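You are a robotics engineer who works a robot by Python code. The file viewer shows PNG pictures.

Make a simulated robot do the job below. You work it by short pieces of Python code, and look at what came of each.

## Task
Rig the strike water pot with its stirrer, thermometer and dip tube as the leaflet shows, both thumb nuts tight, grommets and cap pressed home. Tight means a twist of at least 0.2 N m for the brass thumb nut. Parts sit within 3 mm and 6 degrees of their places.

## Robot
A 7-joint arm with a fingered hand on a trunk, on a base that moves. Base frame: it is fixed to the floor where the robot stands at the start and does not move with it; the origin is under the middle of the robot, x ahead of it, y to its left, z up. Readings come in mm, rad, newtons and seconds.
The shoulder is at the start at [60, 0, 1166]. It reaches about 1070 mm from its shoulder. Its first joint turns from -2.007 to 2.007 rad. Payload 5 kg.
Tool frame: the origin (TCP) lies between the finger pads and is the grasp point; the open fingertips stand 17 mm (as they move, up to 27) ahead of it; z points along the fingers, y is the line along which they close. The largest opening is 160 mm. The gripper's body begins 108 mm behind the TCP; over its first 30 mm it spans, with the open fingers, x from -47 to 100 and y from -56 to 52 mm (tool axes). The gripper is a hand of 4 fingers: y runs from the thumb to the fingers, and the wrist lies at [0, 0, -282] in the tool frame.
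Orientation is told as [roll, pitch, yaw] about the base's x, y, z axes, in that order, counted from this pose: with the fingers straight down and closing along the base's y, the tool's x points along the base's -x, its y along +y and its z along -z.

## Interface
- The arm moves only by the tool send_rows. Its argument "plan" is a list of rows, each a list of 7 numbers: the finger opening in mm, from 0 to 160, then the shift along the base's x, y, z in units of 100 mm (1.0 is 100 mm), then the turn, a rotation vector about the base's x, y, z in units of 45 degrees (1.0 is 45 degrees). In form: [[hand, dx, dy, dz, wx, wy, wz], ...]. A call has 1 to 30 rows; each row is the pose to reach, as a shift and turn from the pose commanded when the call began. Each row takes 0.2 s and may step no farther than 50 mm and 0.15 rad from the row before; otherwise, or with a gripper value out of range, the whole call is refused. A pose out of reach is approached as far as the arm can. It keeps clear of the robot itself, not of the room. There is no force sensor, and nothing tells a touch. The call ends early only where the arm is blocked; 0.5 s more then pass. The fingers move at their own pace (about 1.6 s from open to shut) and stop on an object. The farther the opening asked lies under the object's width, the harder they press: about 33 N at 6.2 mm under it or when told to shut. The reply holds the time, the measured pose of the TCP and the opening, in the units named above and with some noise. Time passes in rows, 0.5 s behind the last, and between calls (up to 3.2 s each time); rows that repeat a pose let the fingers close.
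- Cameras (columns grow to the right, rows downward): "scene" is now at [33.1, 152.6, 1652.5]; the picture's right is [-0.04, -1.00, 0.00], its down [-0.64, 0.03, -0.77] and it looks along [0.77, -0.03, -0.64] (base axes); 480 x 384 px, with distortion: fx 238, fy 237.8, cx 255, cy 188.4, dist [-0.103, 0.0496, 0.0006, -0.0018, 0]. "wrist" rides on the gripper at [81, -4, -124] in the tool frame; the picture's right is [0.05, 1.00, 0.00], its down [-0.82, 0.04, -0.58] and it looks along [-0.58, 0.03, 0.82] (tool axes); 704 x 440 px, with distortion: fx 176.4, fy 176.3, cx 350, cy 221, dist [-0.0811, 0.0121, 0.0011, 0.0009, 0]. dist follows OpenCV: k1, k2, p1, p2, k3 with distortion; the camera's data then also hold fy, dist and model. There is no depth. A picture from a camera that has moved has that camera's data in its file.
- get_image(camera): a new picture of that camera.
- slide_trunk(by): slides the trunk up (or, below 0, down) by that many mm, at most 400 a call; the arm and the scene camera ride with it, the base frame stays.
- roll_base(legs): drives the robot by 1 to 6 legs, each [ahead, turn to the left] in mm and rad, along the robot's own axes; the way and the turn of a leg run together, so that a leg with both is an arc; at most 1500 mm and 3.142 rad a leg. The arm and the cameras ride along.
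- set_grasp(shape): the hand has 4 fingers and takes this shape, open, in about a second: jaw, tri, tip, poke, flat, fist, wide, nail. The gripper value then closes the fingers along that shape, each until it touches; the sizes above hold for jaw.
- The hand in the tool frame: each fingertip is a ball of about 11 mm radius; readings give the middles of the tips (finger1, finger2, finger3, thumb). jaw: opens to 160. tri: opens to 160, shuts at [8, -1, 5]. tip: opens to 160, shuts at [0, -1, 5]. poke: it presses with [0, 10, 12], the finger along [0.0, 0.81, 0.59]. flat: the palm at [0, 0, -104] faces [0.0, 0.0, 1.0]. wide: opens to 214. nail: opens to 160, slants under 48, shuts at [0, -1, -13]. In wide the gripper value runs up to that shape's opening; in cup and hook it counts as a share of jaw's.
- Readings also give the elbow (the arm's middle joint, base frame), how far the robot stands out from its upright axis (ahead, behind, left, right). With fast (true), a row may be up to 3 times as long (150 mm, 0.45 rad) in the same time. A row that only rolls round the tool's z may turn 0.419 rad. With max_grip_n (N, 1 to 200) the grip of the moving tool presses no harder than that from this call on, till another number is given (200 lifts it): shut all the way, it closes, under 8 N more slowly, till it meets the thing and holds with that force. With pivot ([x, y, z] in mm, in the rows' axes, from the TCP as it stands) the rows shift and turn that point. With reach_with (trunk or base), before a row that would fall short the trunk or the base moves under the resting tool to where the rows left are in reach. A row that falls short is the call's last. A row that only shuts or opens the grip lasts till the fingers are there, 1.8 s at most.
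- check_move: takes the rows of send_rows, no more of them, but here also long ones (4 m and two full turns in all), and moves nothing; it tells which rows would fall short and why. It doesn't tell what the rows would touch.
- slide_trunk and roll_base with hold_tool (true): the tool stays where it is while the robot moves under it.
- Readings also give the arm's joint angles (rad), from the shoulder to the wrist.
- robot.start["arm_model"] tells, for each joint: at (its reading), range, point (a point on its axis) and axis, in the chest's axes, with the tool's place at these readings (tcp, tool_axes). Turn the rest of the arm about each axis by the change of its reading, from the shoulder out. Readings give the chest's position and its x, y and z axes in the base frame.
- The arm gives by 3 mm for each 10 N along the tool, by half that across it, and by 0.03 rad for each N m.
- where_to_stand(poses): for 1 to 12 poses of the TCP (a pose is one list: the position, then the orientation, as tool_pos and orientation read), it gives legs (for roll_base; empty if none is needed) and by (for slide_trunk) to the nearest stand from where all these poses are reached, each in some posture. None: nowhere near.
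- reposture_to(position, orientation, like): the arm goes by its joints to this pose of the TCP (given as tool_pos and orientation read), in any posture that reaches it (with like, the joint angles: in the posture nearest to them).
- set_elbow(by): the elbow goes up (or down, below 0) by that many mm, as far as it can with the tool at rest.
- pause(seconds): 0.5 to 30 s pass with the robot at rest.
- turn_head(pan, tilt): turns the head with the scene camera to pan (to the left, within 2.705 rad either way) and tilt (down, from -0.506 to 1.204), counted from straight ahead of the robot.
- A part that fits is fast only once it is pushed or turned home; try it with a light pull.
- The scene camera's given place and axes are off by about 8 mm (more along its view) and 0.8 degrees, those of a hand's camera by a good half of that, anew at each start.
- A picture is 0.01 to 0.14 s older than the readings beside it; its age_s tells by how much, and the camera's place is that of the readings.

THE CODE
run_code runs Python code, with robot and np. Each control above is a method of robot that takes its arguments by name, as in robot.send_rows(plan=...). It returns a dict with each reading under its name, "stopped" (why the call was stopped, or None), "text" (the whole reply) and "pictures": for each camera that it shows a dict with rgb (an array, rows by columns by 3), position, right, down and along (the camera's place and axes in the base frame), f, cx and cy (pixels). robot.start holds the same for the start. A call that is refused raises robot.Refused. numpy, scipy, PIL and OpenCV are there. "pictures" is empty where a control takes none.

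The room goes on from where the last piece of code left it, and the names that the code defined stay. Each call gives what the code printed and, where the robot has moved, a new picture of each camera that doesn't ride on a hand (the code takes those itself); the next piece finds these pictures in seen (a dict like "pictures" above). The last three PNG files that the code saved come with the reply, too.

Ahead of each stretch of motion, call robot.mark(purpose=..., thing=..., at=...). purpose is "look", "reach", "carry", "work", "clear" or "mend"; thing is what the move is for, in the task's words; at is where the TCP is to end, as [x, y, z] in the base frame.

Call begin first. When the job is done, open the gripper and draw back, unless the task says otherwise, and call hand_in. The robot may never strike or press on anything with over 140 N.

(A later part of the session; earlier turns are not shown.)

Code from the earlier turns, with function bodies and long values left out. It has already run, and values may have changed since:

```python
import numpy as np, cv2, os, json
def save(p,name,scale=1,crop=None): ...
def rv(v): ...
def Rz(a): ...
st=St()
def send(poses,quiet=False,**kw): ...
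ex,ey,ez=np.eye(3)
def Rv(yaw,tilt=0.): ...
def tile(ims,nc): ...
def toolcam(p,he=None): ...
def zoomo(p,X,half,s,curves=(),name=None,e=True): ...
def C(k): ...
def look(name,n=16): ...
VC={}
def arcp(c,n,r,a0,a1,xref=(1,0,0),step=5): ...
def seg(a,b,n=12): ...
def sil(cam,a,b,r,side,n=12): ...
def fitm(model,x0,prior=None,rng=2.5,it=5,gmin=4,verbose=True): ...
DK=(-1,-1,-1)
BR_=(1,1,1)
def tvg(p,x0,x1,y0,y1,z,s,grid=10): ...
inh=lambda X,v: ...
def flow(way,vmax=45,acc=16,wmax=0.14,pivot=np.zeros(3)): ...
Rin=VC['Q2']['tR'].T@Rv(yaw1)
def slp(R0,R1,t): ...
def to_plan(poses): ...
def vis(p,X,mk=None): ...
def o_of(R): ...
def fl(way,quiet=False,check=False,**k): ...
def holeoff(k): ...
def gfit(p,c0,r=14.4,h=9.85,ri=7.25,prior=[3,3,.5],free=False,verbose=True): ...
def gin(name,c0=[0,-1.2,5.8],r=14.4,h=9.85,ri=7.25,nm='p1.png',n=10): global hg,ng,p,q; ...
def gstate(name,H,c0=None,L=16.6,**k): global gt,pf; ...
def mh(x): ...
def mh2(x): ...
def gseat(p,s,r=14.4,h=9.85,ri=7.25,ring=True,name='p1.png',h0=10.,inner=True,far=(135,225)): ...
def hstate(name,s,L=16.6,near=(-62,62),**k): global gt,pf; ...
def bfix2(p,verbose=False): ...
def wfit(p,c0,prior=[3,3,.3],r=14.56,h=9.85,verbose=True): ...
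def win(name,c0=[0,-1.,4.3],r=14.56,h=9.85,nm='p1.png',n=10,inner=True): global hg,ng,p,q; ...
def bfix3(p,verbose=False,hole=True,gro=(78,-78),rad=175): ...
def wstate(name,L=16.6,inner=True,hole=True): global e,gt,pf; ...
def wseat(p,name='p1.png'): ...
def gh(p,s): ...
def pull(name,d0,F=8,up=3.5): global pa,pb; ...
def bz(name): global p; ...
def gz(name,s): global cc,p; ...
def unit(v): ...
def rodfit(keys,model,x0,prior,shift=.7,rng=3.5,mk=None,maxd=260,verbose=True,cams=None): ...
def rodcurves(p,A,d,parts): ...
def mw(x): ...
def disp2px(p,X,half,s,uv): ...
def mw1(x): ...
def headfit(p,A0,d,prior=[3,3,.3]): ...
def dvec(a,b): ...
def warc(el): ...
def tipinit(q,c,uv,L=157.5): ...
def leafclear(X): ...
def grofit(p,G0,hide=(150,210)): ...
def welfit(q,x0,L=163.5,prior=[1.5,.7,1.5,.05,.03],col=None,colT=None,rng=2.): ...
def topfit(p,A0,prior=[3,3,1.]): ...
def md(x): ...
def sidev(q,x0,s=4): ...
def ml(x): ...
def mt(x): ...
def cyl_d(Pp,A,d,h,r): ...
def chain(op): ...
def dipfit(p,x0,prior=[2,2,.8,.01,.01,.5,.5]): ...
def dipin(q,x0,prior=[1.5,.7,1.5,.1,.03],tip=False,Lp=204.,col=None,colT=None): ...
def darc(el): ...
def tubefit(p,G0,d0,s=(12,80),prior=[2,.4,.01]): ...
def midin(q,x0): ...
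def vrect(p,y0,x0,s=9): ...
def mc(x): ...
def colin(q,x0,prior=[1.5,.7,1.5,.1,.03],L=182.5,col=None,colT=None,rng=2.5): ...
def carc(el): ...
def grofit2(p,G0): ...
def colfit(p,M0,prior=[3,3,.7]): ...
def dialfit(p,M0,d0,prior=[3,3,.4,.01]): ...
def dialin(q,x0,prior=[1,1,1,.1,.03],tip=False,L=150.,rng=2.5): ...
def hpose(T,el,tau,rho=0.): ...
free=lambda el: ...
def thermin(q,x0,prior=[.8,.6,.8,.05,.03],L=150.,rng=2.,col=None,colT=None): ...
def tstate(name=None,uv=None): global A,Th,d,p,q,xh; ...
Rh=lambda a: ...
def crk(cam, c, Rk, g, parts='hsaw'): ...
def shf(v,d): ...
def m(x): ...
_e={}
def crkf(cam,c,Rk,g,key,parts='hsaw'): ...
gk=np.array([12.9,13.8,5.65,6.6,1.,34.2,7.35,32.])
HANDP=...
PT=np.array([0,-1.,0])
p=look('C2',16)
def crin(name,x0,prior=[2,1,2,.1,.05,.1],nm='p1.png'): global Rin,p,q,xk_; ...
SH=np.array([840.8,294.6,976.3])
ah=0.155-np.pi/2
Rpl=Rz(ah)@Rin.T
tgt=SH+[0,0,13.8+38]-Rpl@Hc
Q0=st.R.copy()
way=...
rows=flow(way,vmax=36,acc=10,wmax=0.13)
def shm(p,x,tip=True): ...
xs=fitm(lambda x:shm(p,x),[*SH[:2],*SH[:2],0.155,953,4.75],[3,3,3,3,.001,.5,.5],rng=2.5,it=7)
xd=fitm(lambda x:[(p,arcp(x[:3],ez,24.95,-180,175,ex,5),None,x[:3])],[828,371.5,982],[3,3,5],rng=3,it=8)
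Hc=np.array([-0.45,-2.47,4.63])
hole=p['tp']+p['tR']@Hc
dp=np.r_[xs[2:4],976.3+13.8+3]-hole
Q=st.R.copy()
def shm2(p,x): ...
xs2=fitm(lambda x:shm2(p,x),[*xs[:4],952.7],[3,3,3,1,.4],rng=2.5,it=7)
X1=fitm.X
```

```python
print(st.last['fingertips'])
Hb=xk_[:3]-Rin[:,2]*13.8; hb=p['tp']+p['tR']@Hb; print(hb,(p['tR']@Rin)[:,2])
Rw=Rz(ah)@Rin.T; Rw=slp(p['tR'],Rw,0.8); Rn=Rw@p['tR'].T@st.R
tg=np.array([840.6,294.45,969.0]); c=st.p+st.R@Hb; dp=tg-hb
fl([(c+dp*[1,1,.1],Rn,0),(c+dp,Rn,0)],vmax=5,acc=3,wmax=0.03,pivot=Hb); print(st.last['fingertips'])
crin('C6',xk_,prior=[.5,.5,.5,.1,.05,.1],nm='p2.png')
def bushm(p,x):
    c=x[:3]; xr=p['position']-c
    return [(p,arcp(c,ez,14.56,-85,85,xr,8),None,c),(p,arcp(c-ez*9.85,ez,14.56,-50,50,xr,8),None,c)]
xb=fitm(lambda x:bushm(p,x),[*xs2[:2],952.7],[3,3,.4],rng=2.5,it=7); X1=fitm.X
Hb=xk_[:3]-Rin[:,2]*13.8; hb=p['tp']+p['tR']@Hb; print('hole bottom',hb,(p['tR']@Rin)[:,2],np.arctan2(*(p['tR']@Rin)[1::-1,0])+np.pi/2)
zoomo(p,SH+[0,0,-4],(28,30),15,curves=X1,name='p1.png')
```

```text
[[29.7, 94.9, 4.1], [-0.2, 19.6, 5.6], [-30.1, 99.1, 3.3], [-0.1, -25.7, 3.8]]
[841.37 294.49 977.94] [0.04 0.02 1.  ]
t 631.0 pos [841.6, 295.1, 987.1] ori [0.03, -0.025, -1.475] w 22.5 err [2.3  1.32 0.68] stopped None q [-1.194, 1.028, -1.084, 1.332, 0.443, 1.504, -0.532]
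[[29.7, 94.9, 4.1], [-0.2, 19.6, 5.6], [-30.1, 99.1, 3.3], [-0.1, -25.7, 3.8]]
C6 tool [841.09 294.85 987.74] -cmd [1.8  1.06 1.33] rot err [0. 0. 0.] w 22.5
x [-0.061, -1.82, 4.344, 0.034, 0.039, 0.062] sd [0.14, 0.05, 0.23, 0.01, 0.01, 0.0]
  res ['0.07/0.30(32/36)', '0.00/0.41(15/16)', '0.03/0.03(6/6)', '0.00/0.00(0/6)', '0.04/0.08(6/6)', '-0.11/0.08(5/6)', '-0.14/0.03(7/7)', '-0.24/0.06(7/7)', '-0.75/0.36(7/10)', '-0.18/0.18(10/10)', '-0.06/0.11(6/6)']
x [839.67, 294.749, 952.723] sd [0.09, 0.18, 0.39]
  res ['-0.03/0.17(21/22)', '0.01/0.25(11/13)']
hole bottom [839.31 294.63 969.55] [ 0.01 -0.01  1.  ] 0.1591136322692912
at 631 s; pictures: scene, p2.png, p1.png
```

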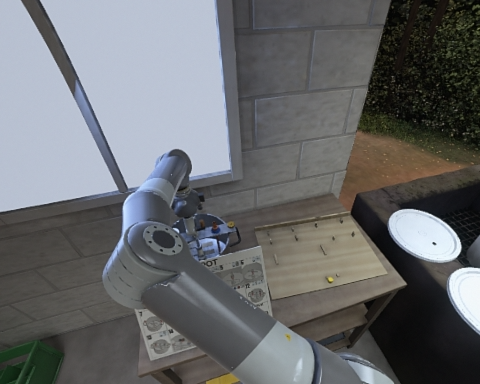

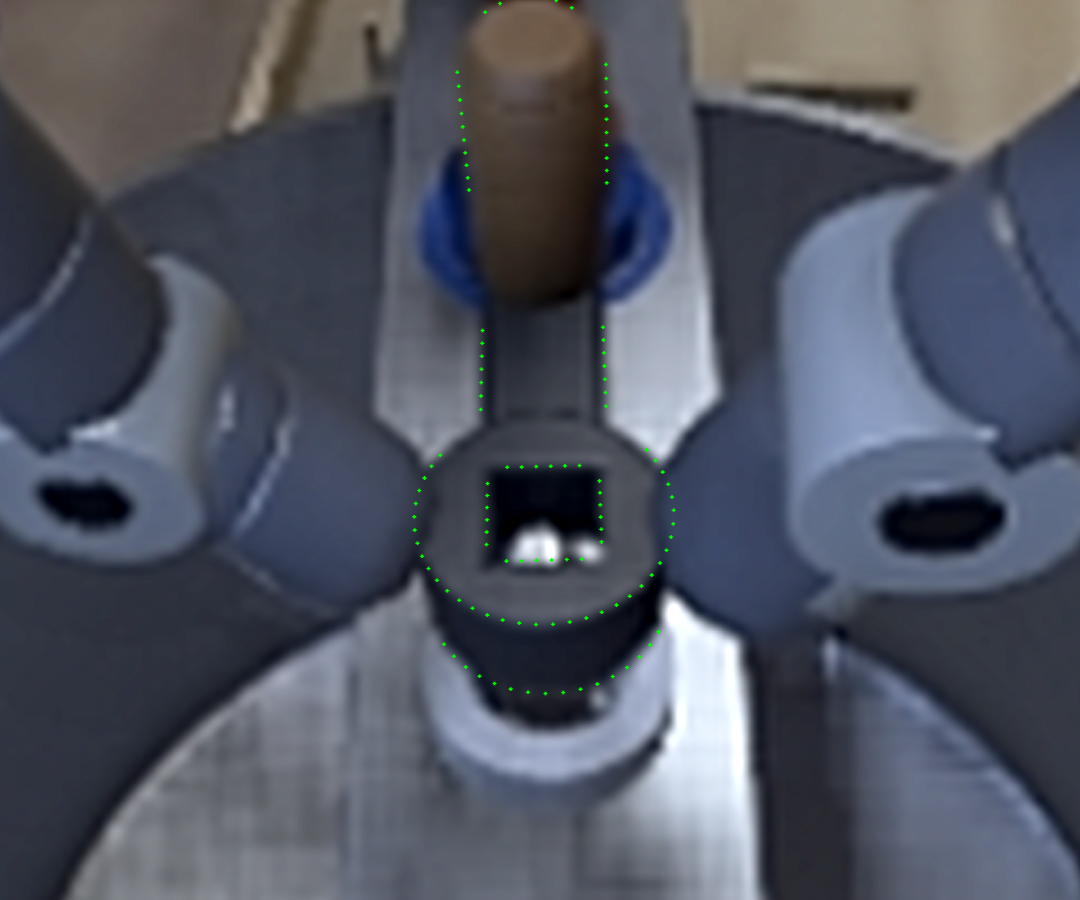

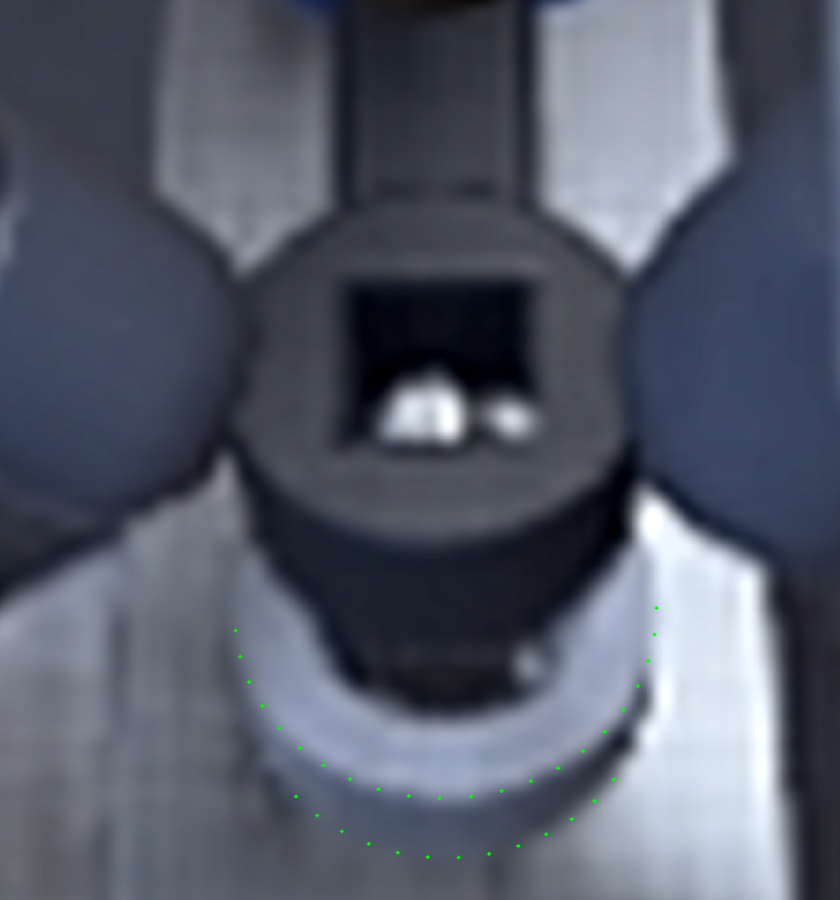

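```python
Q=st.R.copy(); p0=st.p+np.array([0.7,0.1,0])
send([(p0+[0,0,-z],Q,0) for z in(0.3,1.5,3.5,6,8)]); print(st.last['fingertips'])
crin('C7',xk_,prior=[.5,.5,2,.1,.05,.1],nm='p2.png')
xb=fitm(lambda x:bushm(p,x),[*xb[:2],952.7],[3,3,.4],rng=2.5,it=7); X1=fitm.X
Hb=xk_[:3]-Rin[:,2]*13.8; hb=p['tp']+p['tR']@Hb; print('hole bottom',hb,(p['tR']@Rin)[:,2],np.arctan2(*(p['tR']@Rin)[1::-1,0])+np.pi/2)
zoomo(p,SH+[0,0,-8],(28,30),15,curves=X1,name='p1.png')
```

```text
t 632.5 pos [841.5, 293.9, 979.5] ori [0.033, -0.025, -1.475] w 22.5 err [1.5  0.02 1.08] stopped None q [-1.192, 1.037, -1.077, 1.339, 0.456, 1.489, -0.529]
[[29.7, 94.9, 4.1], [-0.2, 19.6, 5.6], [-30.1, 99.1, 3.3], [-0.1, -25.7, 3.8]]
C7 tool [841.14 293.83 979.12] -cmd [ 1.14 -0.06  0.7 ] rot err [ 0.  0. -0.] w 22.5
x [-0.038, -1.827, 4.347, 0.031, 0.031, 0.062] sd [0.15, 0.05, 0.25, 0.01, 0.01, 0.0]
  res ['0.14/0.28(32/36)', '0.07/0.32(16/16)', '-0.04/0.14(6/6)', '-0.34/0.08(5/6)', '0.02/0.08(6/6)', '-0.12/0.10(6/6)', '-0.11/0.02(7/7)', '-0.26/0.05(7/7)', '-0.70/0.42(9/10)', '-0.45/0.21(9/10)', '0.00/0.12(6/6)']
x [839.654, 293.818, 952.729] sd [0.09, 0.18, 0.39]
  res ['0.03/0.25(21/22)', '0.01/0.37(12/13)']
hole bottom [839.47 293.6  960.92] [-0.   -0.01  1.  ] 0.15770678207850786
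at 633 s; pictures: scene, p2.png, p1.png
```

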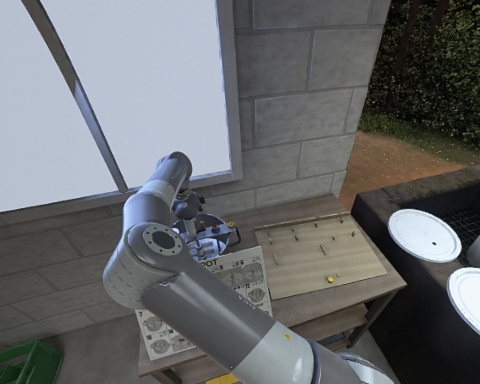

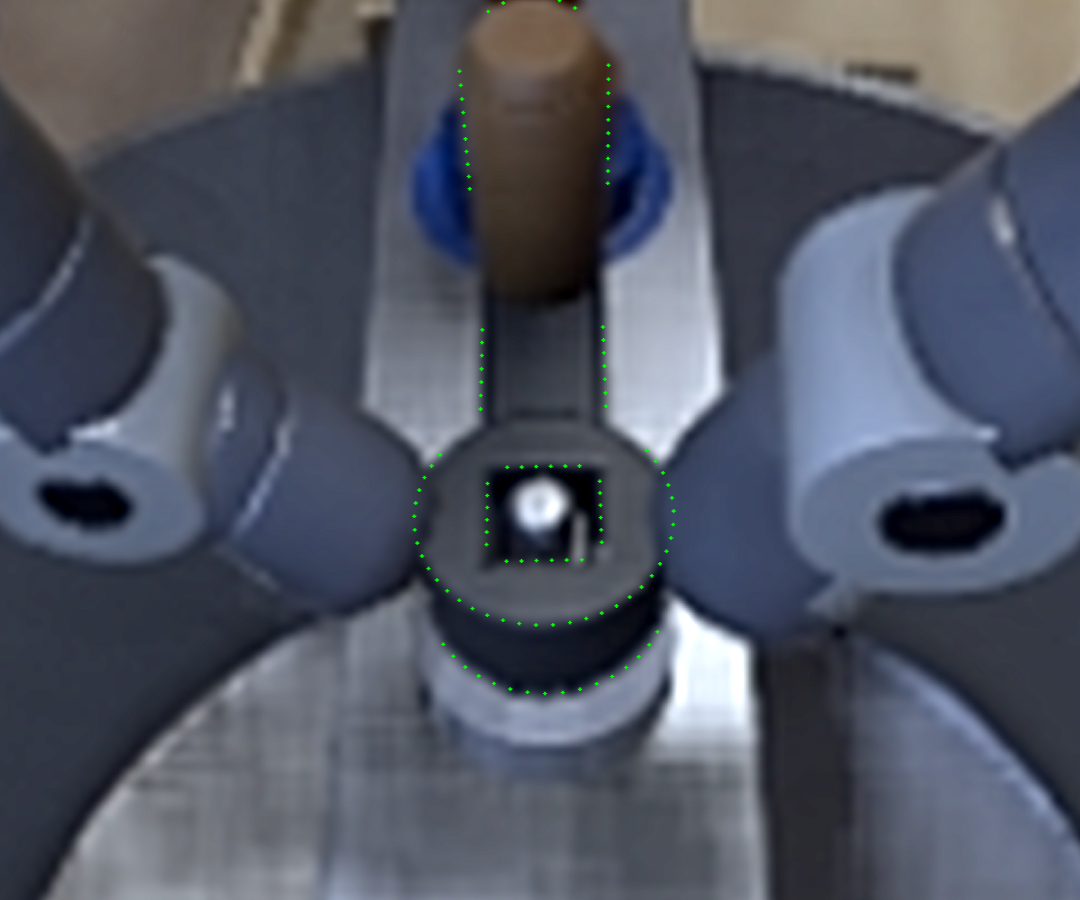

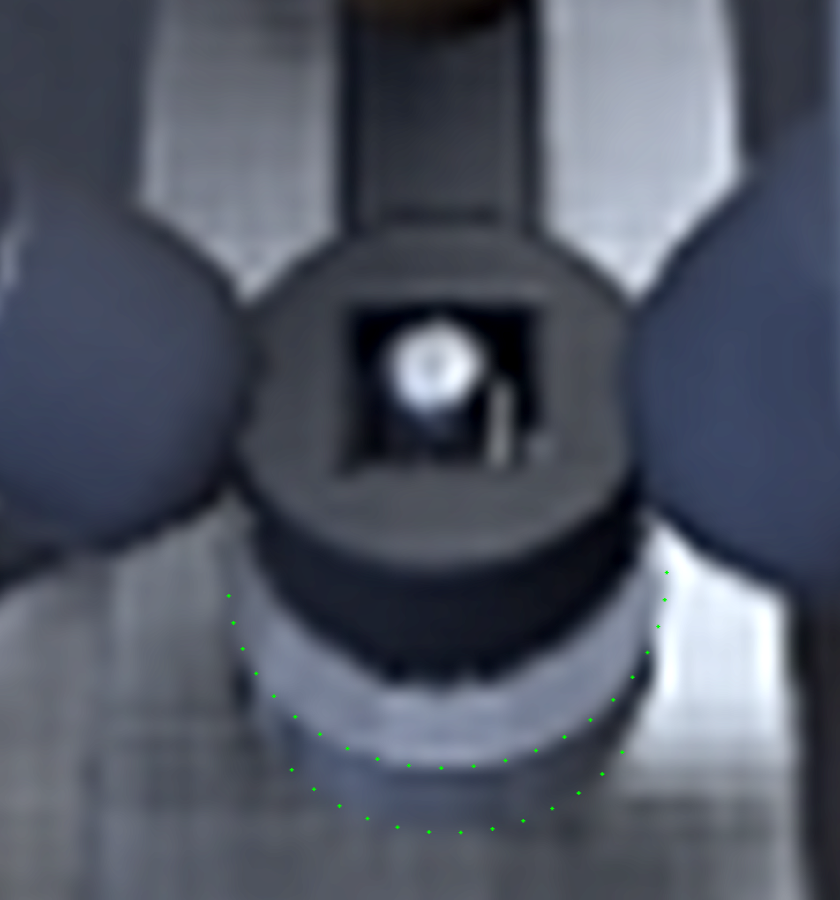

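```python
Q=st.R.copy(); p0=st.p+np.array([0.3,0.1,0])
send([(p0+[0,0,-z],Q,0) for z in(2,5,7.5,9,9.6)]); print(st.last['fingertips'])
crin('C8',xk_,prior=[.5,.5,2,.1,.05,.1],nm='p2.png')
xb=fitm(lambda x:bushm(p,x),[*xb[:2],952.7],[3,3,.4],rng=2.5,it=7); X1=fitm.X
Hb=xk_[:3]-Rin[:,2]*13.8; hb=p['tp']+p['tR']@Hb; print('hole bottom',hb,(p['tR']@Rin)[:,2],np.arctan2(*(p['tR']@Rin)[1::-1,0])+np.pi/2)
zoomo(p,SH+[0,0,-12],(28,30),15,curves=X1,name='p1.png')
```

```text
t 633.6 pos [841.3, 294.5, 971.4] ori [0.033, -0.025, -1.475] w 22.3 err [1.   0.52 2.58] stopped None q [-1.189, 1.045, -1.07, 1.34, 0.468, 1.473, -0.527]
[[29.7, 94.9, 4.1], [-0.2, 19.6, 5.6], [-30.1, 99.1, 3.3], [-0.1, -25.7, 3.8]]
C8 tool [842.22 294.56 971.85] -cmd [1.93 0.58 3.04] rot err [ 0.  0. -0.] w 22.3
x [-0.102, -2.06, 4.22, 0.046, 0.038, 0.061] sd [0.14, 0.06, 0.24, 0.01, 0.01, 0.0]
  res ['0.11/0.33(32/36)', '0.05/0.12(16/16)', '0.69/0.00(1/6)', '0.00/0.00(0/6)', '0.00/0.00(0/6)', '-0.58/0.16(6/6)', '-0.31/0.08(7/7)', '-0.33/0.14(7/7)', '-0.60/0.38(6/10)', '-0.22/0.22(10/10)', '-0.01/0.10(6/6)']
x [839.443, 292.185, 952.765] sd [0.11, 0.21, 0.39]
  res ['-0.10/0.38(18/22)', '0.42/0.51(7/13)']
hole bottom [840.24 294.44 953.78] [ 0.01 -0.02  1.  ] 0.15847128566827373
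at 634 s; pictures: scene, p2.png, p1.png
```

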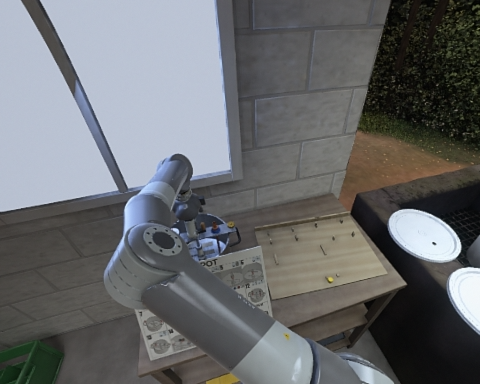

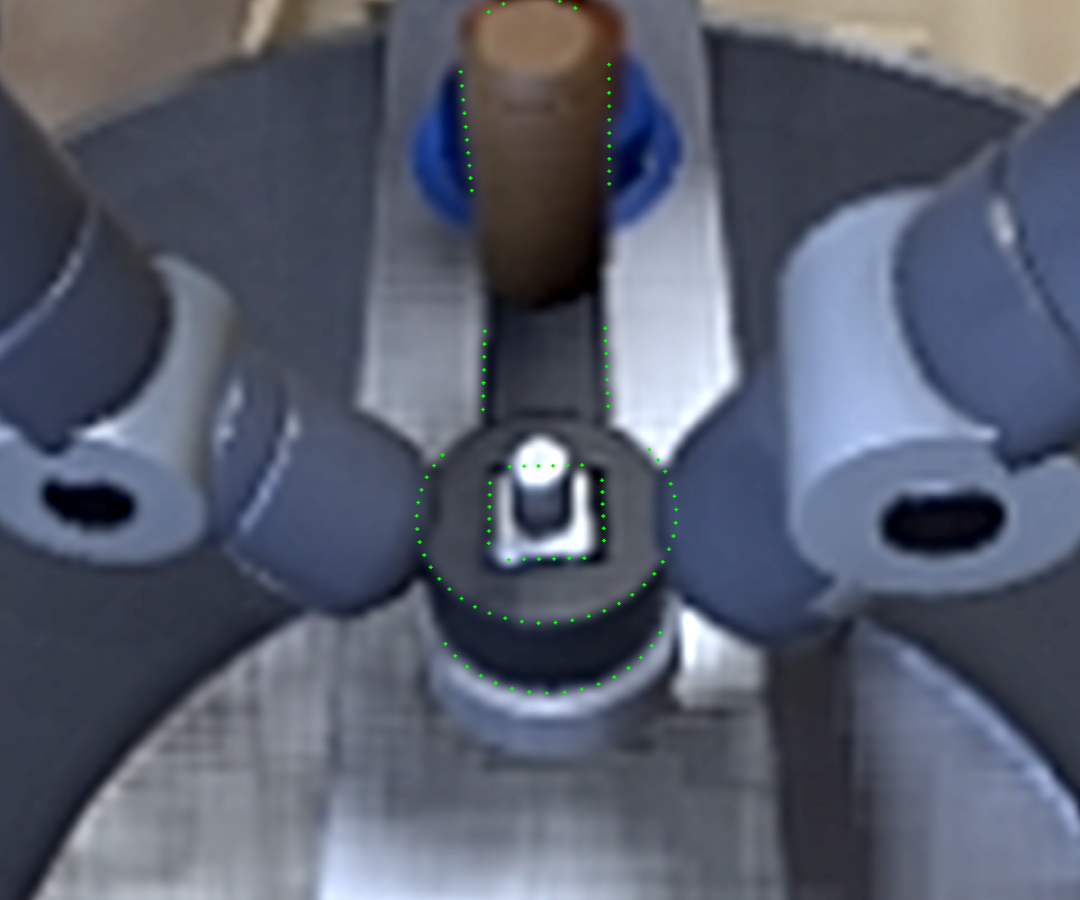

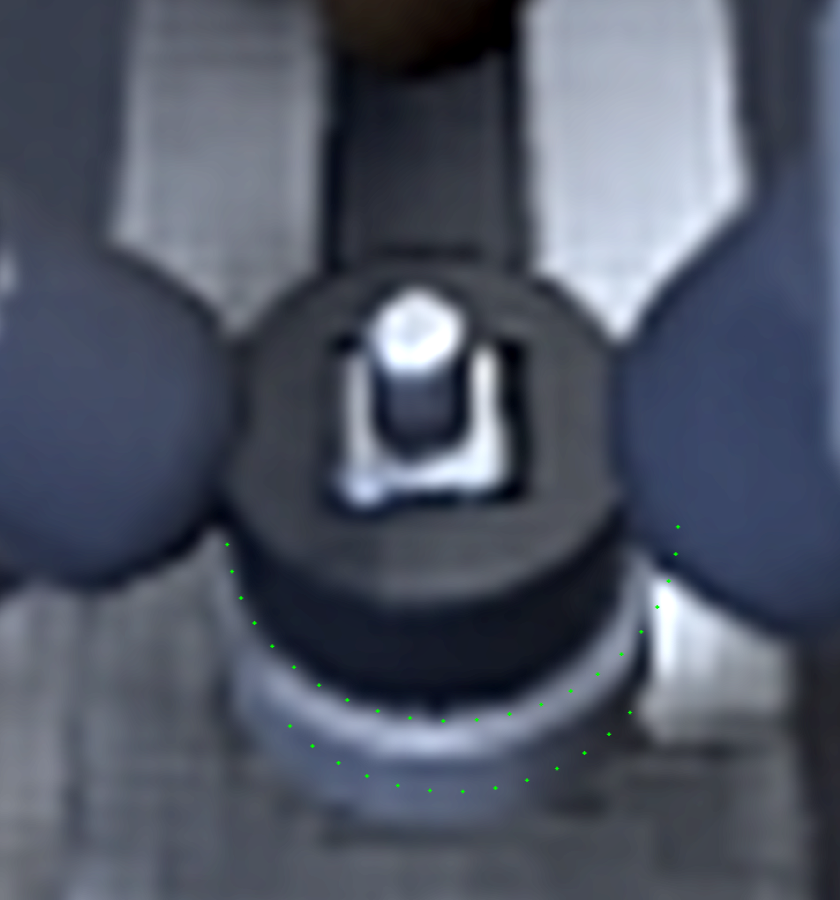

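```python
Cc=np.array([672,-220,775.])
L=[]
for k,v in VC.items():
    c_=(Cc-v['position']); dist=np.linalg.norm(c_)
    if c_@v['along']<20: continue
    if not vis(v,np.array([[668.3,-213.9,780],[668,-222,770],[668,-205,770],[660,-214,770]])).all(): continue
    L.append((round(dist),k,np.round(v['position']).tolist()))
L.sort(); print(*L[:12],sep='\n')
ims=[]
for _,k,_ in L[:8]:
    im=zoomo(VC[k],Cc,(40,32),5); cv2.putText(im,k,(5,20),0,.7,(255,255,0),2); ims.append(im)
save(tile(ims,4),'p1.png')
save(tile([tvg(VC[k],640,710,-275,-180,777,5.5) for _,k,_ in L[:6]],3),'p2.png')
```

```text
(172, 'V2', [682.0, -202.0, 946.0])
(182, 'V1', [685.0, -203.0, 956.0])
(195, 'W2', [646.0, -89.0, 916.0])
(212, 'D11', [789.0, -104.0, 908.0])
(212, 'D13', [795.0, -262.0, 942.0])
(214, 'D10', [787.0, -134.0, 934.0])
(215, 'Bg2', [791.0, -115.0, 920.0])
(229, 'Bg1', [789.0, -118.0, 943.0])
(231, 'D12', [795.0, -263.0, 965.0])
(232, 'Bg3', [790.0, -114.0, 945.0])
(247, 'K2', [751.0, -21.0, 898.0])
(247, 'K3', [750.0, -21.0, 898.0])
at 634 s; pictures: p1.png, p2.png
```

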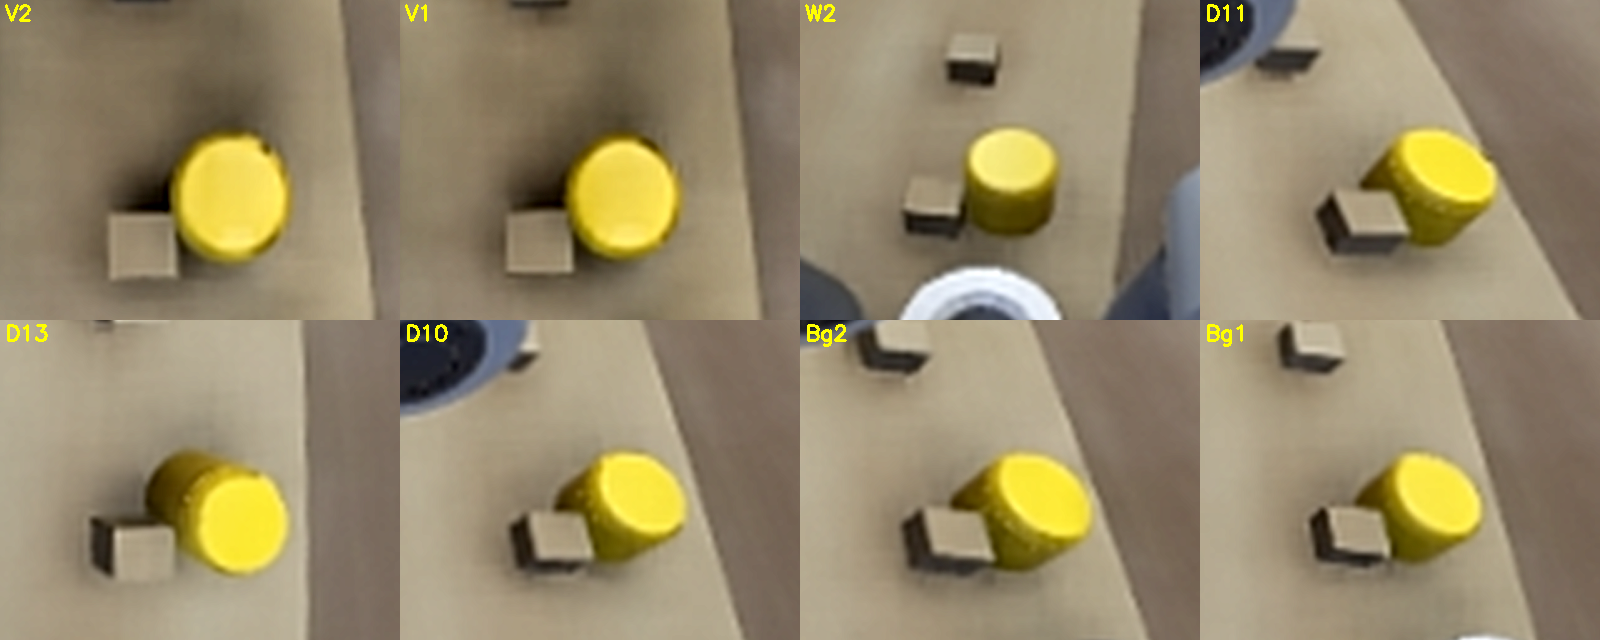

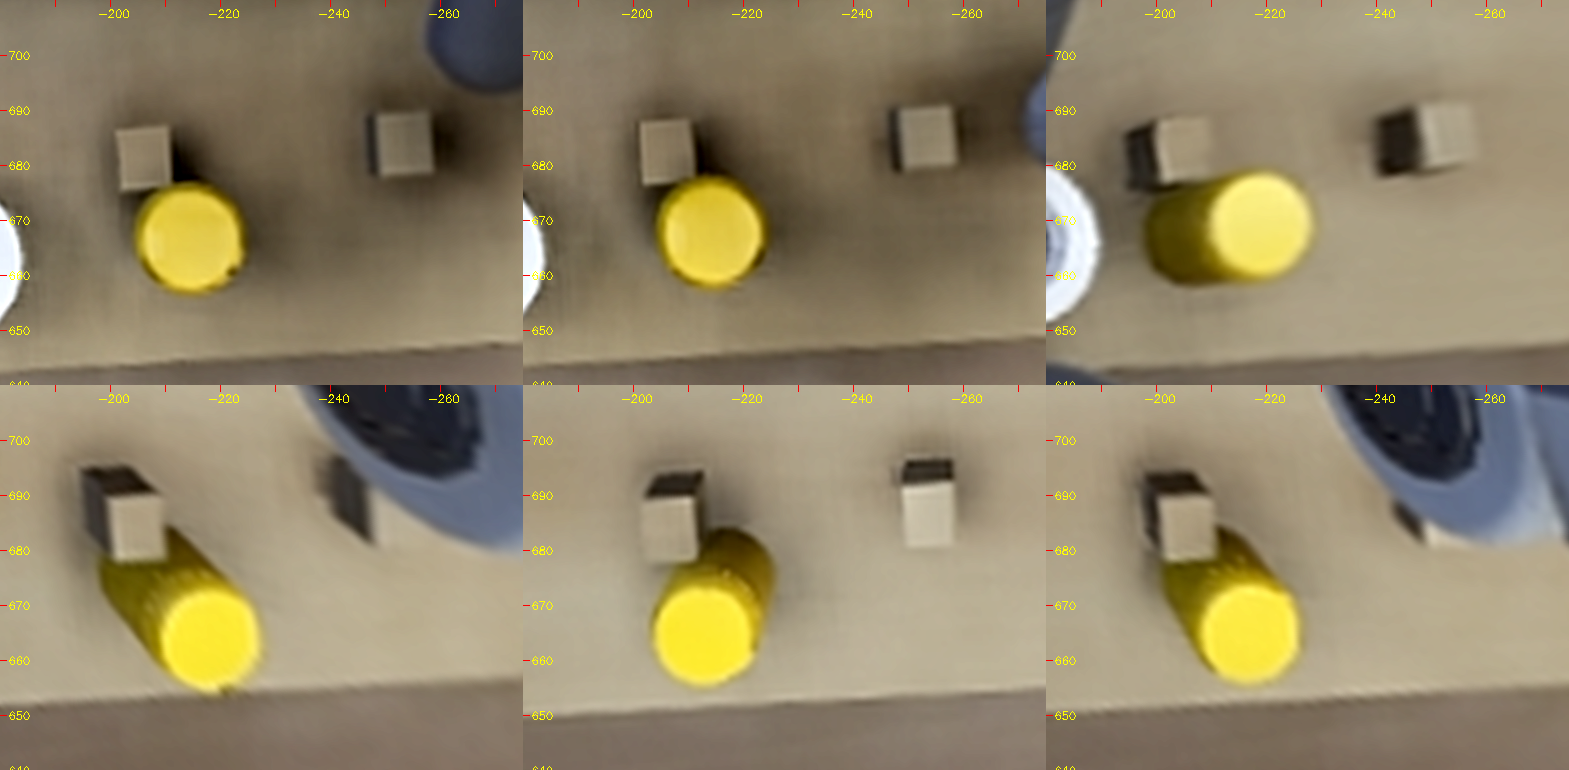

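```python
robot.mark(purpose='clear',thing='crank',at=[841,294,1030])
Q=st.R.copy(); p0=st.p.copy()
send([(p0+[0,0,1],Q,40),(p0+[0,0,2],Q,40),(p0+[0,0,3],Q,40)]); print(st.last['fingertips'])
p=look('C9',16); _e.pop('C9',None)
def crw(p,x,key):
    Rk_=rv([x[4],x[5],0])@Rz(x[3]); o=crkf(p,x[:3],Rk_,gk,key); return [e for e in o if not(e[2] is BR_)]
xcw=fitm(lambda x:crw(p,x,'C9'),[840.3,294.4,967,ah,0,0],[2,2,1,.1,.05,.05],rng=2.5,it=8); print('angle to bridge',np.degrees(xcw[3]-ah))
zoomo(p,SH+[1,-8,-5],(50,50),9,curves=fitm.X,name='p1.png')
CP=np.array([668.3,-213.9,780.5]); Rcp=Rv(0.10)
tgt=np.r_[CP[:2],822.]-Rcp@PT
way=[(st.p+[0,0,62],Q,40),(np.array([835,170,1070.]),Rv(-1.25),40),(np.array([810,-40,1050.]),Rv(-0.7),34),(np.array([700,-195,905.]),Rv(0.0),30),(tgt,Rcp,30)]
rows=flow(way,vmax=45,acc=14,wmax=0.14); print(len(rows),[round(leafclear(r_+HANDP@Q_.T)) for r_,Q_,g in rows]); print(np.round([r_ for r_,_,_ in rows[:7]]))
print(robot.check_move(plan=to_plan(rows[::2]+rows[-1:]))['text'])
```

```text
t 634.7 pos [842.3, 296.7, 975.1] ori [0.031, -0.025, -1.475] w 39.6 err [2.   2.72 3.28] stopped None q [-1.189, 1.044, -1.07, 1.339, 0.463, 1.477, -0.525]
[[29.2, 111.1, -4.2], [0.3, 30.1, 6.8], [-30.8, 115.1, -7.0], [0.8, -32.6, 3.3]]
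C9 tool [842.76 295.57 974.24] -cmd [2.46 1.59 2.42] rot err [ 0.  0. -0.] w 39.6
x [840.417, 296.749, 968.63, -1.418, -0.273, -0.058] sd [0.08, 0.19, 0.24, 0.01, 0.01, 0.01]
  res ['-0.30/0.44(27/36)', '0.09/0.27(16/16)', '0.12/0.27(7/7)', '0.17/0.19(7/7)', '0.27/0.41(10/10)', '0.19/0.14(10/10)', '0.01/0.25(6/6)']
angle to bridge -0.10709394537929494
19 [80, 95, 113, 112, 106, 97, 88, 87, 109, 144, 133, 115, 95, 91, 102, 116, 126, 131, 133]
[[ 840.  294.  989.]
 [ 840.  294. 1022.]
 [ 839.  271. 1052.]
 [ 838.  229. 1064.]
 [ 836.  187. 1069.]
 [ 833.  143. 1070.]
 [ 830.  100. 1068.]]
every row is in reach
fingertips at the last pose, as now bent (base frame): [[628.0, -105.0, 828.0], [666.0, -182.0, 816.0], [688.0, -95.0, 830.0], [673.0, -245.0, 819.0]]
at 635 s; pictures: scene, p1.png
```

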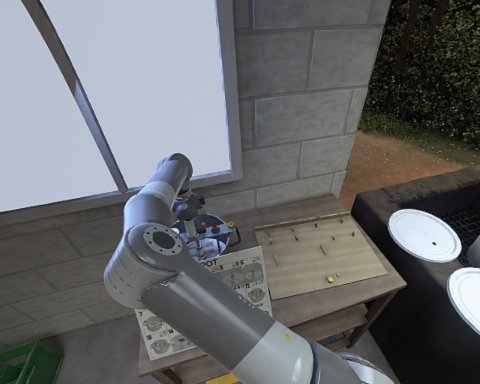

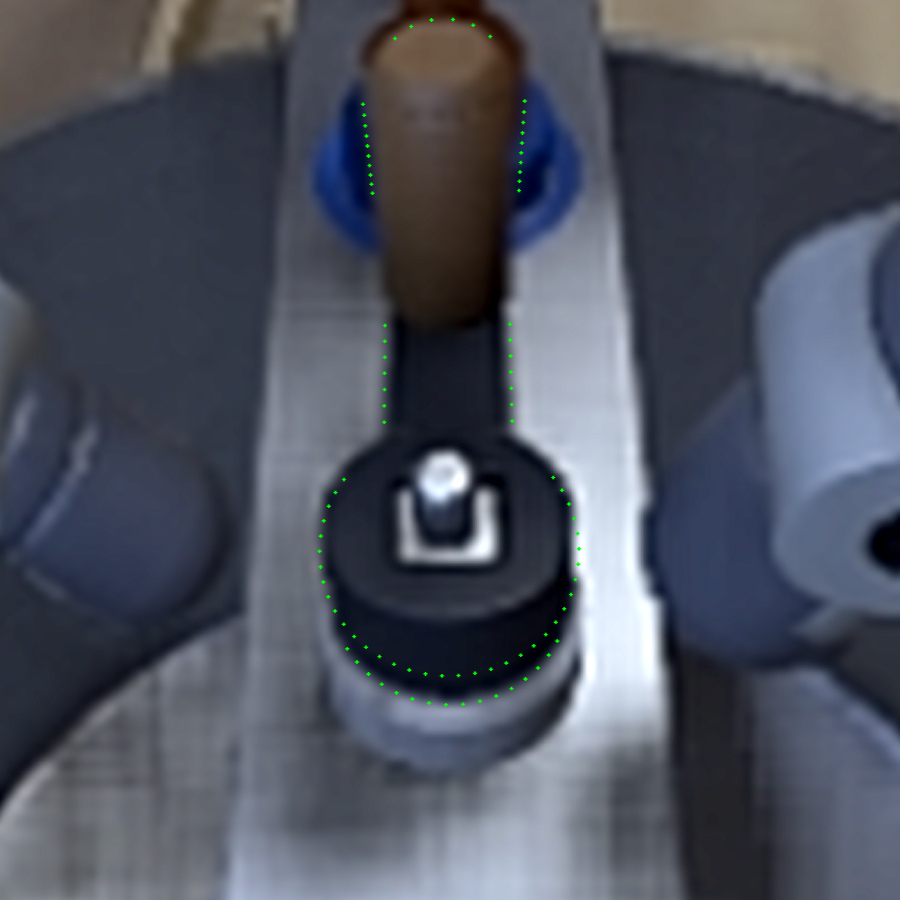

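```python
def crw2(p,x):
    Rk_=rv([x[4],x[5],0])@Rz(x[3]); c=x[:3]; r,h,sq,aw,az,ho,hr,hz=gk; U,W_,N=Rk_.T; b=c+U*ho
    o=[(p,arcp(c,N,r,135,225,U,7),DK,c),(p,arcp(c,N,r,50,80,U,7),BR_,c),(p,arcp(c,N,r,280,310,U,7),BR_,c),(p,arcp(c-N*h,N,r,125,235,U,8),BR_,c-N*h/2)]
    o+=[(p,seg(c+U*15+W_*aw*s_-N*az,c+U*25+W_*aw*s_-N*az,7),BR_,c+U*20-N*az) for s_ in(1,-1)]
    o+=[(p,sil(p,b+N*4,b+N*(hz-4),hr,s_,10),None,b+N*20) for s_ in(1,-1)]
    o+=[(p,arcp(b+N*hz,N,hr-1.8,130,230,p['position']-b,20),None,b+N*hz),(p,arcp(b-N*az,N,hr,-45,45,p['position']-b,15),[-1,-.5,0],b+N*5)]
    return o
ims=[]
for k in('C8','C9'):
    v=VC[k]; xw=fitm(lambda x:crw2(v,x),[840.3,294.2,967.3,ah,0,0],[2,1,.7,.1,.08,.05],rng=1.6,it=8); Rk_=rv([xw[4],xw[5],0])@Rz(xw[3])
    print(k,'handle top',xw[:3]+Rk_@[34.2,0,32],'arm slope deg',np.degrees(Rk_[2,0]))
    im=zoomo(v,SH+[1,-8,-3],(30,50),9,curves=fitm.X); ims.append((255*(im/255.)**0.6).astype(np.uint8))
save(tile(ims,2),'p1.png')
```

```text
x [840.477, 294.19, 967.546, -1.42, 0.018, 0.012] sd [0.08, 0.15, 0.24, 0.0, 0.01, 0.01]
  res ['0.04/0.09(13/13)', '0.02/0.21(4/5)', '0.14/0.21(5/5)', '0.04/0.12(14/14)', '-0.32/0.06(7/7)', '-0.31/0.16(7/7)', '-0.19/0.32(7/10)', '-0.19/0.28(10/10)', '-0.01/0.09(6/6)', '0.00/0.00(0/7)']
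C8 handle top [845.97 259.82 998.88] arm slope deg -1.1017188898240462
x [841.145, 293.338, 969.106, -1.421, 0.09, 0.024] sd [0.08, 0.17, 0.27, 0.0, 0.01, 0.01]
  res ['0.06/0.13(13/13)', '-0.01/0.05(5/5)', '0.09/0.08(5/5)', '-0.02/0.13(14/14)', '-0.29/0.13(7/7)', '-0.19/0.13(7/7)', '-0.10/0.22(7/10)', '-0.15/0.22(10/10)', '0.02/0.11(6/6)', '0.75/0.00(1/7)']
C9 handle top [846.98 256.8  997.82] arm slope deg -5.272239083763993
at 635 s; pictures: p1.png
```

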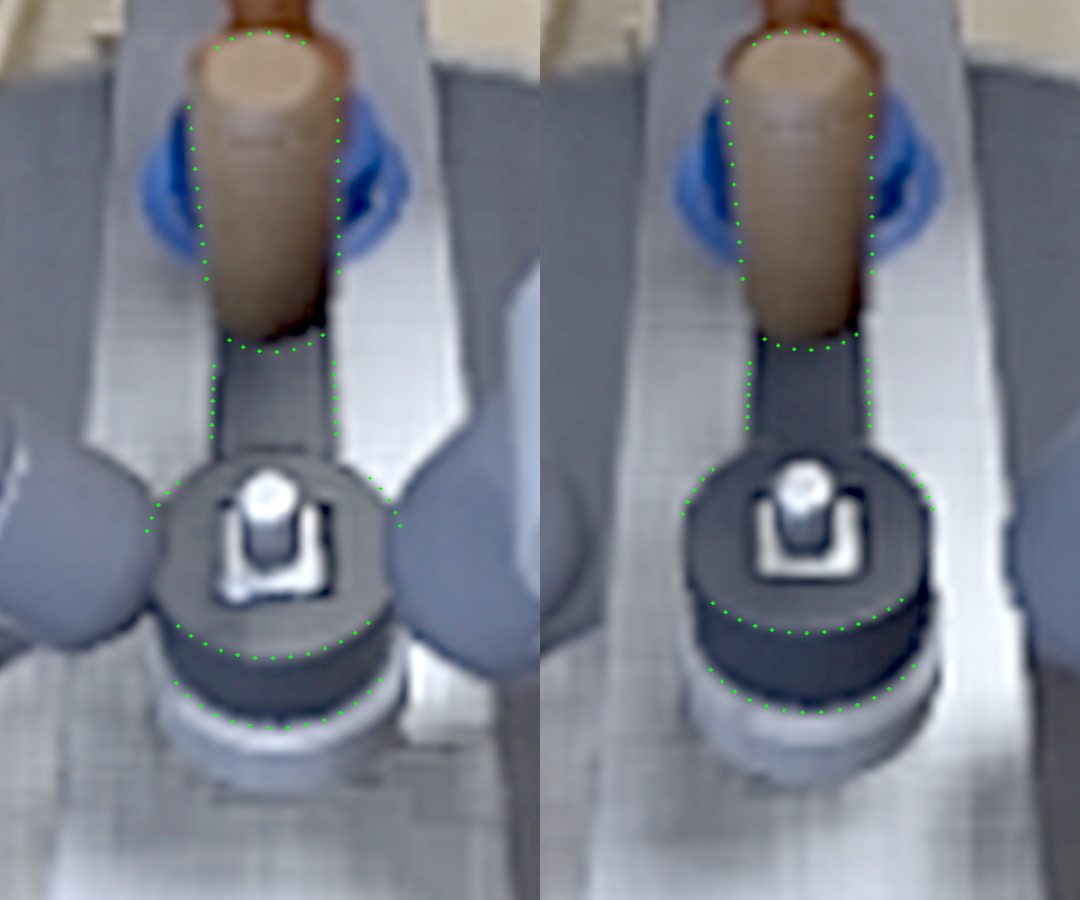

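```python
robot.mark(purpose='reach',thing='yellow cap',at=[668,-214,787])
fl(way,vmax=45,acc=14,wmax=0.14); print(st.last['elbow'],st.last['fingertips'])
p=look('Y1',16)
YL=[-.3,-.3,1]
def capm(cam,c,n,r=9.8,h=14.,rt=8.4,ch=1.3,sides=True,far=True):
    xr=cam['position']-c; o=[(cam,arcp(c,n,rt,-60,60,xr,10),DK,c),(cam,arcp(c-n*h,n,r,-60,60,xr,10),YL,c-n*h/2)]
    if far: o+=[(cam,arcp(c,n,rt+.4,140,220,xr,10),YL,c)]
    if sides: o+=[(cam,sil(cam,c-n*(ch+1),c-n*(h-2),r,s_,7),YL,c-n*h/2) for s_ in(1,-1)]
    return o
xp=fitm(lambda x:capm(p,x[:3],ez,x[3],x[4],x[5]),[*CP,9.8,14,8.4],[3,3,.7,1,1.5,1],rng=3,it=8)
zoomo(p,CP+[0,0,-5],(50,40),11,curves=fitm.X,name='p1.png'); save(p['rgb'][::-1,::-1],'p2.png',2)
```

```text
t 639.0 pos [669.0, -209.7, 824.2] ori [0.002, 0.001, 0.098] w 28.5 err [0.8 3.2 2.2] stopped None q [0.037, 0.681, -0.354, 2.093, 0.384, 0.527, -2.691]
[524.6, -66.4, 1446.8] [[30.0, 124.3, -15.2], [0.5, 24.7, 7.7], [-29.2, 125.2, -15.0], [-0.5, -28.3, 4.5]]
Y1 tool [ 668.66 -210.35  823.63] -cmd [0.46 2.55 1.63] rot err [ 0.  0. -0.] w 28.5
x [668.054, -213.994, 780.517, 9.849, 12.925, 9.797] sd [0.35, 0.08, 0.69, 0.09, 0.41, 0.09]
  res ['-0.13/0.58(13/13)', '0.02/0.17(13/13)', '-0.01/0.34(8/9)', '-0.17/0.17(7/7)', '0.05/0.20(7/7)']
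at 639 s; pictures: scene, p1.png, p2.png
```

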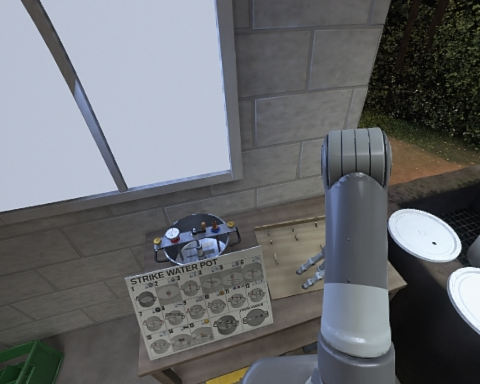

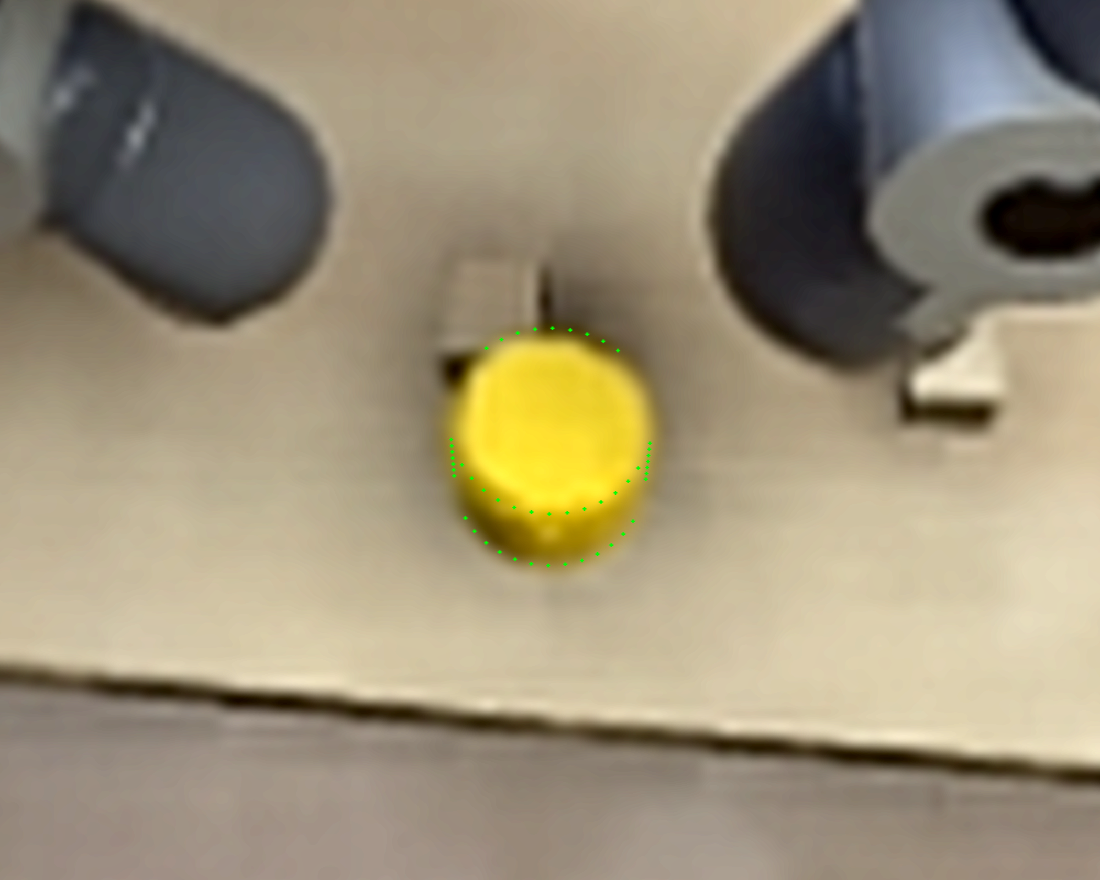

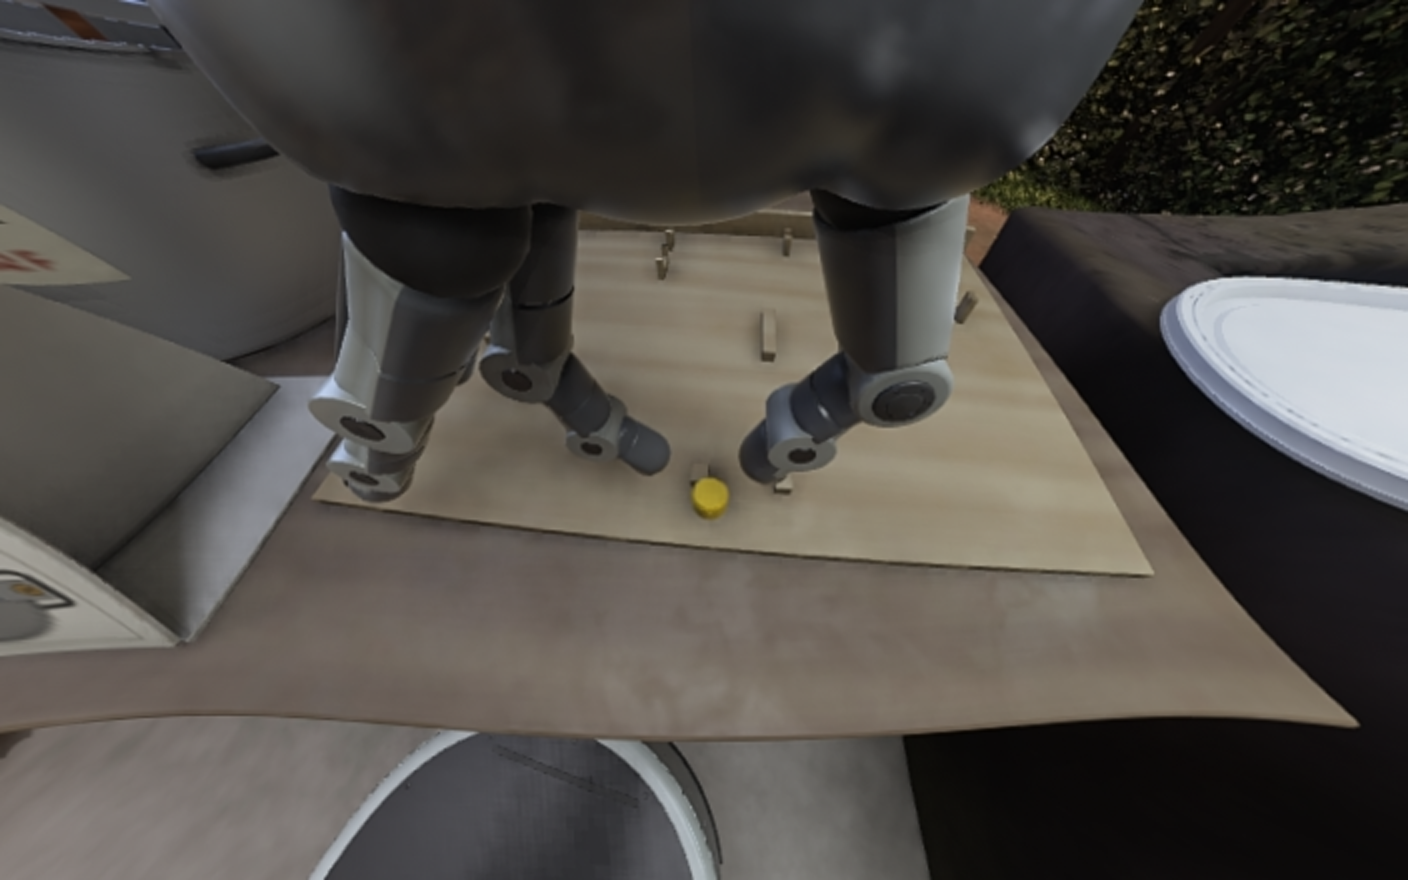

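```python
ks=['V2','W2','D11','D13','Y1','Bg2']
def m(x):
    o=[]
    for i,k in enumerate(ks):
        cam=VC[k]; c=x[:3]+x[6+3*i:9+3*i]; xr=cam['position']-c; r,h,ch=x[3:6]
        if k=='V2': o+=[(cam,arcp(c-ez*ch,ez,r,-180,170,xr,10),YL,c)]; continue
        o+=[(cam,arcp(c,ez,r-ch,140,220,xr,10),YL,c)] if k in('D11','W2','Bg2','D13') else []
        o+=[(cam,sil(cam,c-ez*2.5,c-ez*7,r,s_,6),YL,c-ez*5) for s_ in(1,-1)]
        if k in('W2','Y1'): o+=[(cam,arcp(c-ez*h,ez,r,-50,50,xr,10),YL,c-ez*5)]
    return o
xq=fitm(m,np.r_[CP,9.8,14,1.,np.zeros(18)],[2,2,2,1,2,.5]+[1,1,.5]*6,rng=2.5,it=8)
CP=np.array([668.1,-214.0,780.7])
Rn=Rcp@p['tR'].T@st.R; dp=(np.r_[CP[:2],786.8]-Rcp@np.array([0,-1.5,0]))-p['tp']; print(dp)
fl([(st.p+dp*[1,1,.5],Rn,30),(st.p+dp,Rn,30)],vmax=14,acc=6); print(st.last['fingertips'])
p=look('Y2',16); q=toolcam(p)
xp=fitm(lambda x:capm(p,x[:3],ez,9.85,13.6,9.2),CP,[3,3,.5],rng=3,it=8); print('in hand',inh(xp[:3],p))
zoomo(p,CP+[0,0,-5],(50,40),11,curves=fitm.X,name='p1.png')
```

```text
x [668.174, -214.28, 781.502, 9.811, 15.6, 1.129, -1.403, -0.137, 0.33, 0.465, -1.074, 0.974, 0.077, 0.252, -0.572, 0.014, 0.177, -0.55, 0.25, 0.437, 0.405, 0.564, 0.251, -0.526] sd [0.44, 0.45, 0.68, 0.05, 0.51, 0.41, 0.43, 0.43, 0.44, 0.49, 0.62, 0.44, 0.59, 0.55, 0.41, 0.57, 0.54, 0.45, 0.61, 0.47, 0.48, 0.58, 0.52, 0.42]
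  res ['-0.04/0.26(36/36)', '-0.07/0.07(9/9)', '-0.22/0.11(6/6)', '-0.29/0.11(6/6)', '-0.04/0.15(11/11)', '0.01/0.24(9/9)', '0.14/0.05(6/6)', '0.10/0.04(6/6)', '0.06/0.18(9/9)', '0.26/0.08(6/6)', '0.18/0.08(6/6)', '-0.33/0.04(6/6)', '-0.29/0.06(6/6)', '0.04/0.07(11/11)', '0.13/0.39(9/9)', '0.09/0.10(6/6)', '0.17/0.14(6/6)']
[ -0.71  -2.16 -36.83]
t 640.2 pos [668.7, -211.7, 789.4] ori [-0.002, -0.003, 0.103] w 28.2 err [1.21 3.36 4.23] stopped None q [0.126, 0.752, -0.255, 2.073, 0.386, 0.431, -2.658]
[[30.0, 124.3, -15.2], [0.5, 24.7, 7.7], [-29.2, 125.2, -15.0], [-0.1, -27.5, 4.0]]
Y2 tool [ 669.21 -212.42  788.27] -cmd [1.72 2.64 3.09] rot err [ 0. -0.  0.] w 28.2
x [668.681, -213.531, 779.06] sd [0.25, 0.1, 0.44]
  res ['-0.55/0.51(12/13)', '0.65/0.24(13/13)', '0.50/0.46(8/9)', '0.15/0.19(7/7)', '0.83/0.49(7/7)']
in hand [ 0.66 -1.04  9.21]
at 640 s; pictures: scene, p1.png
```

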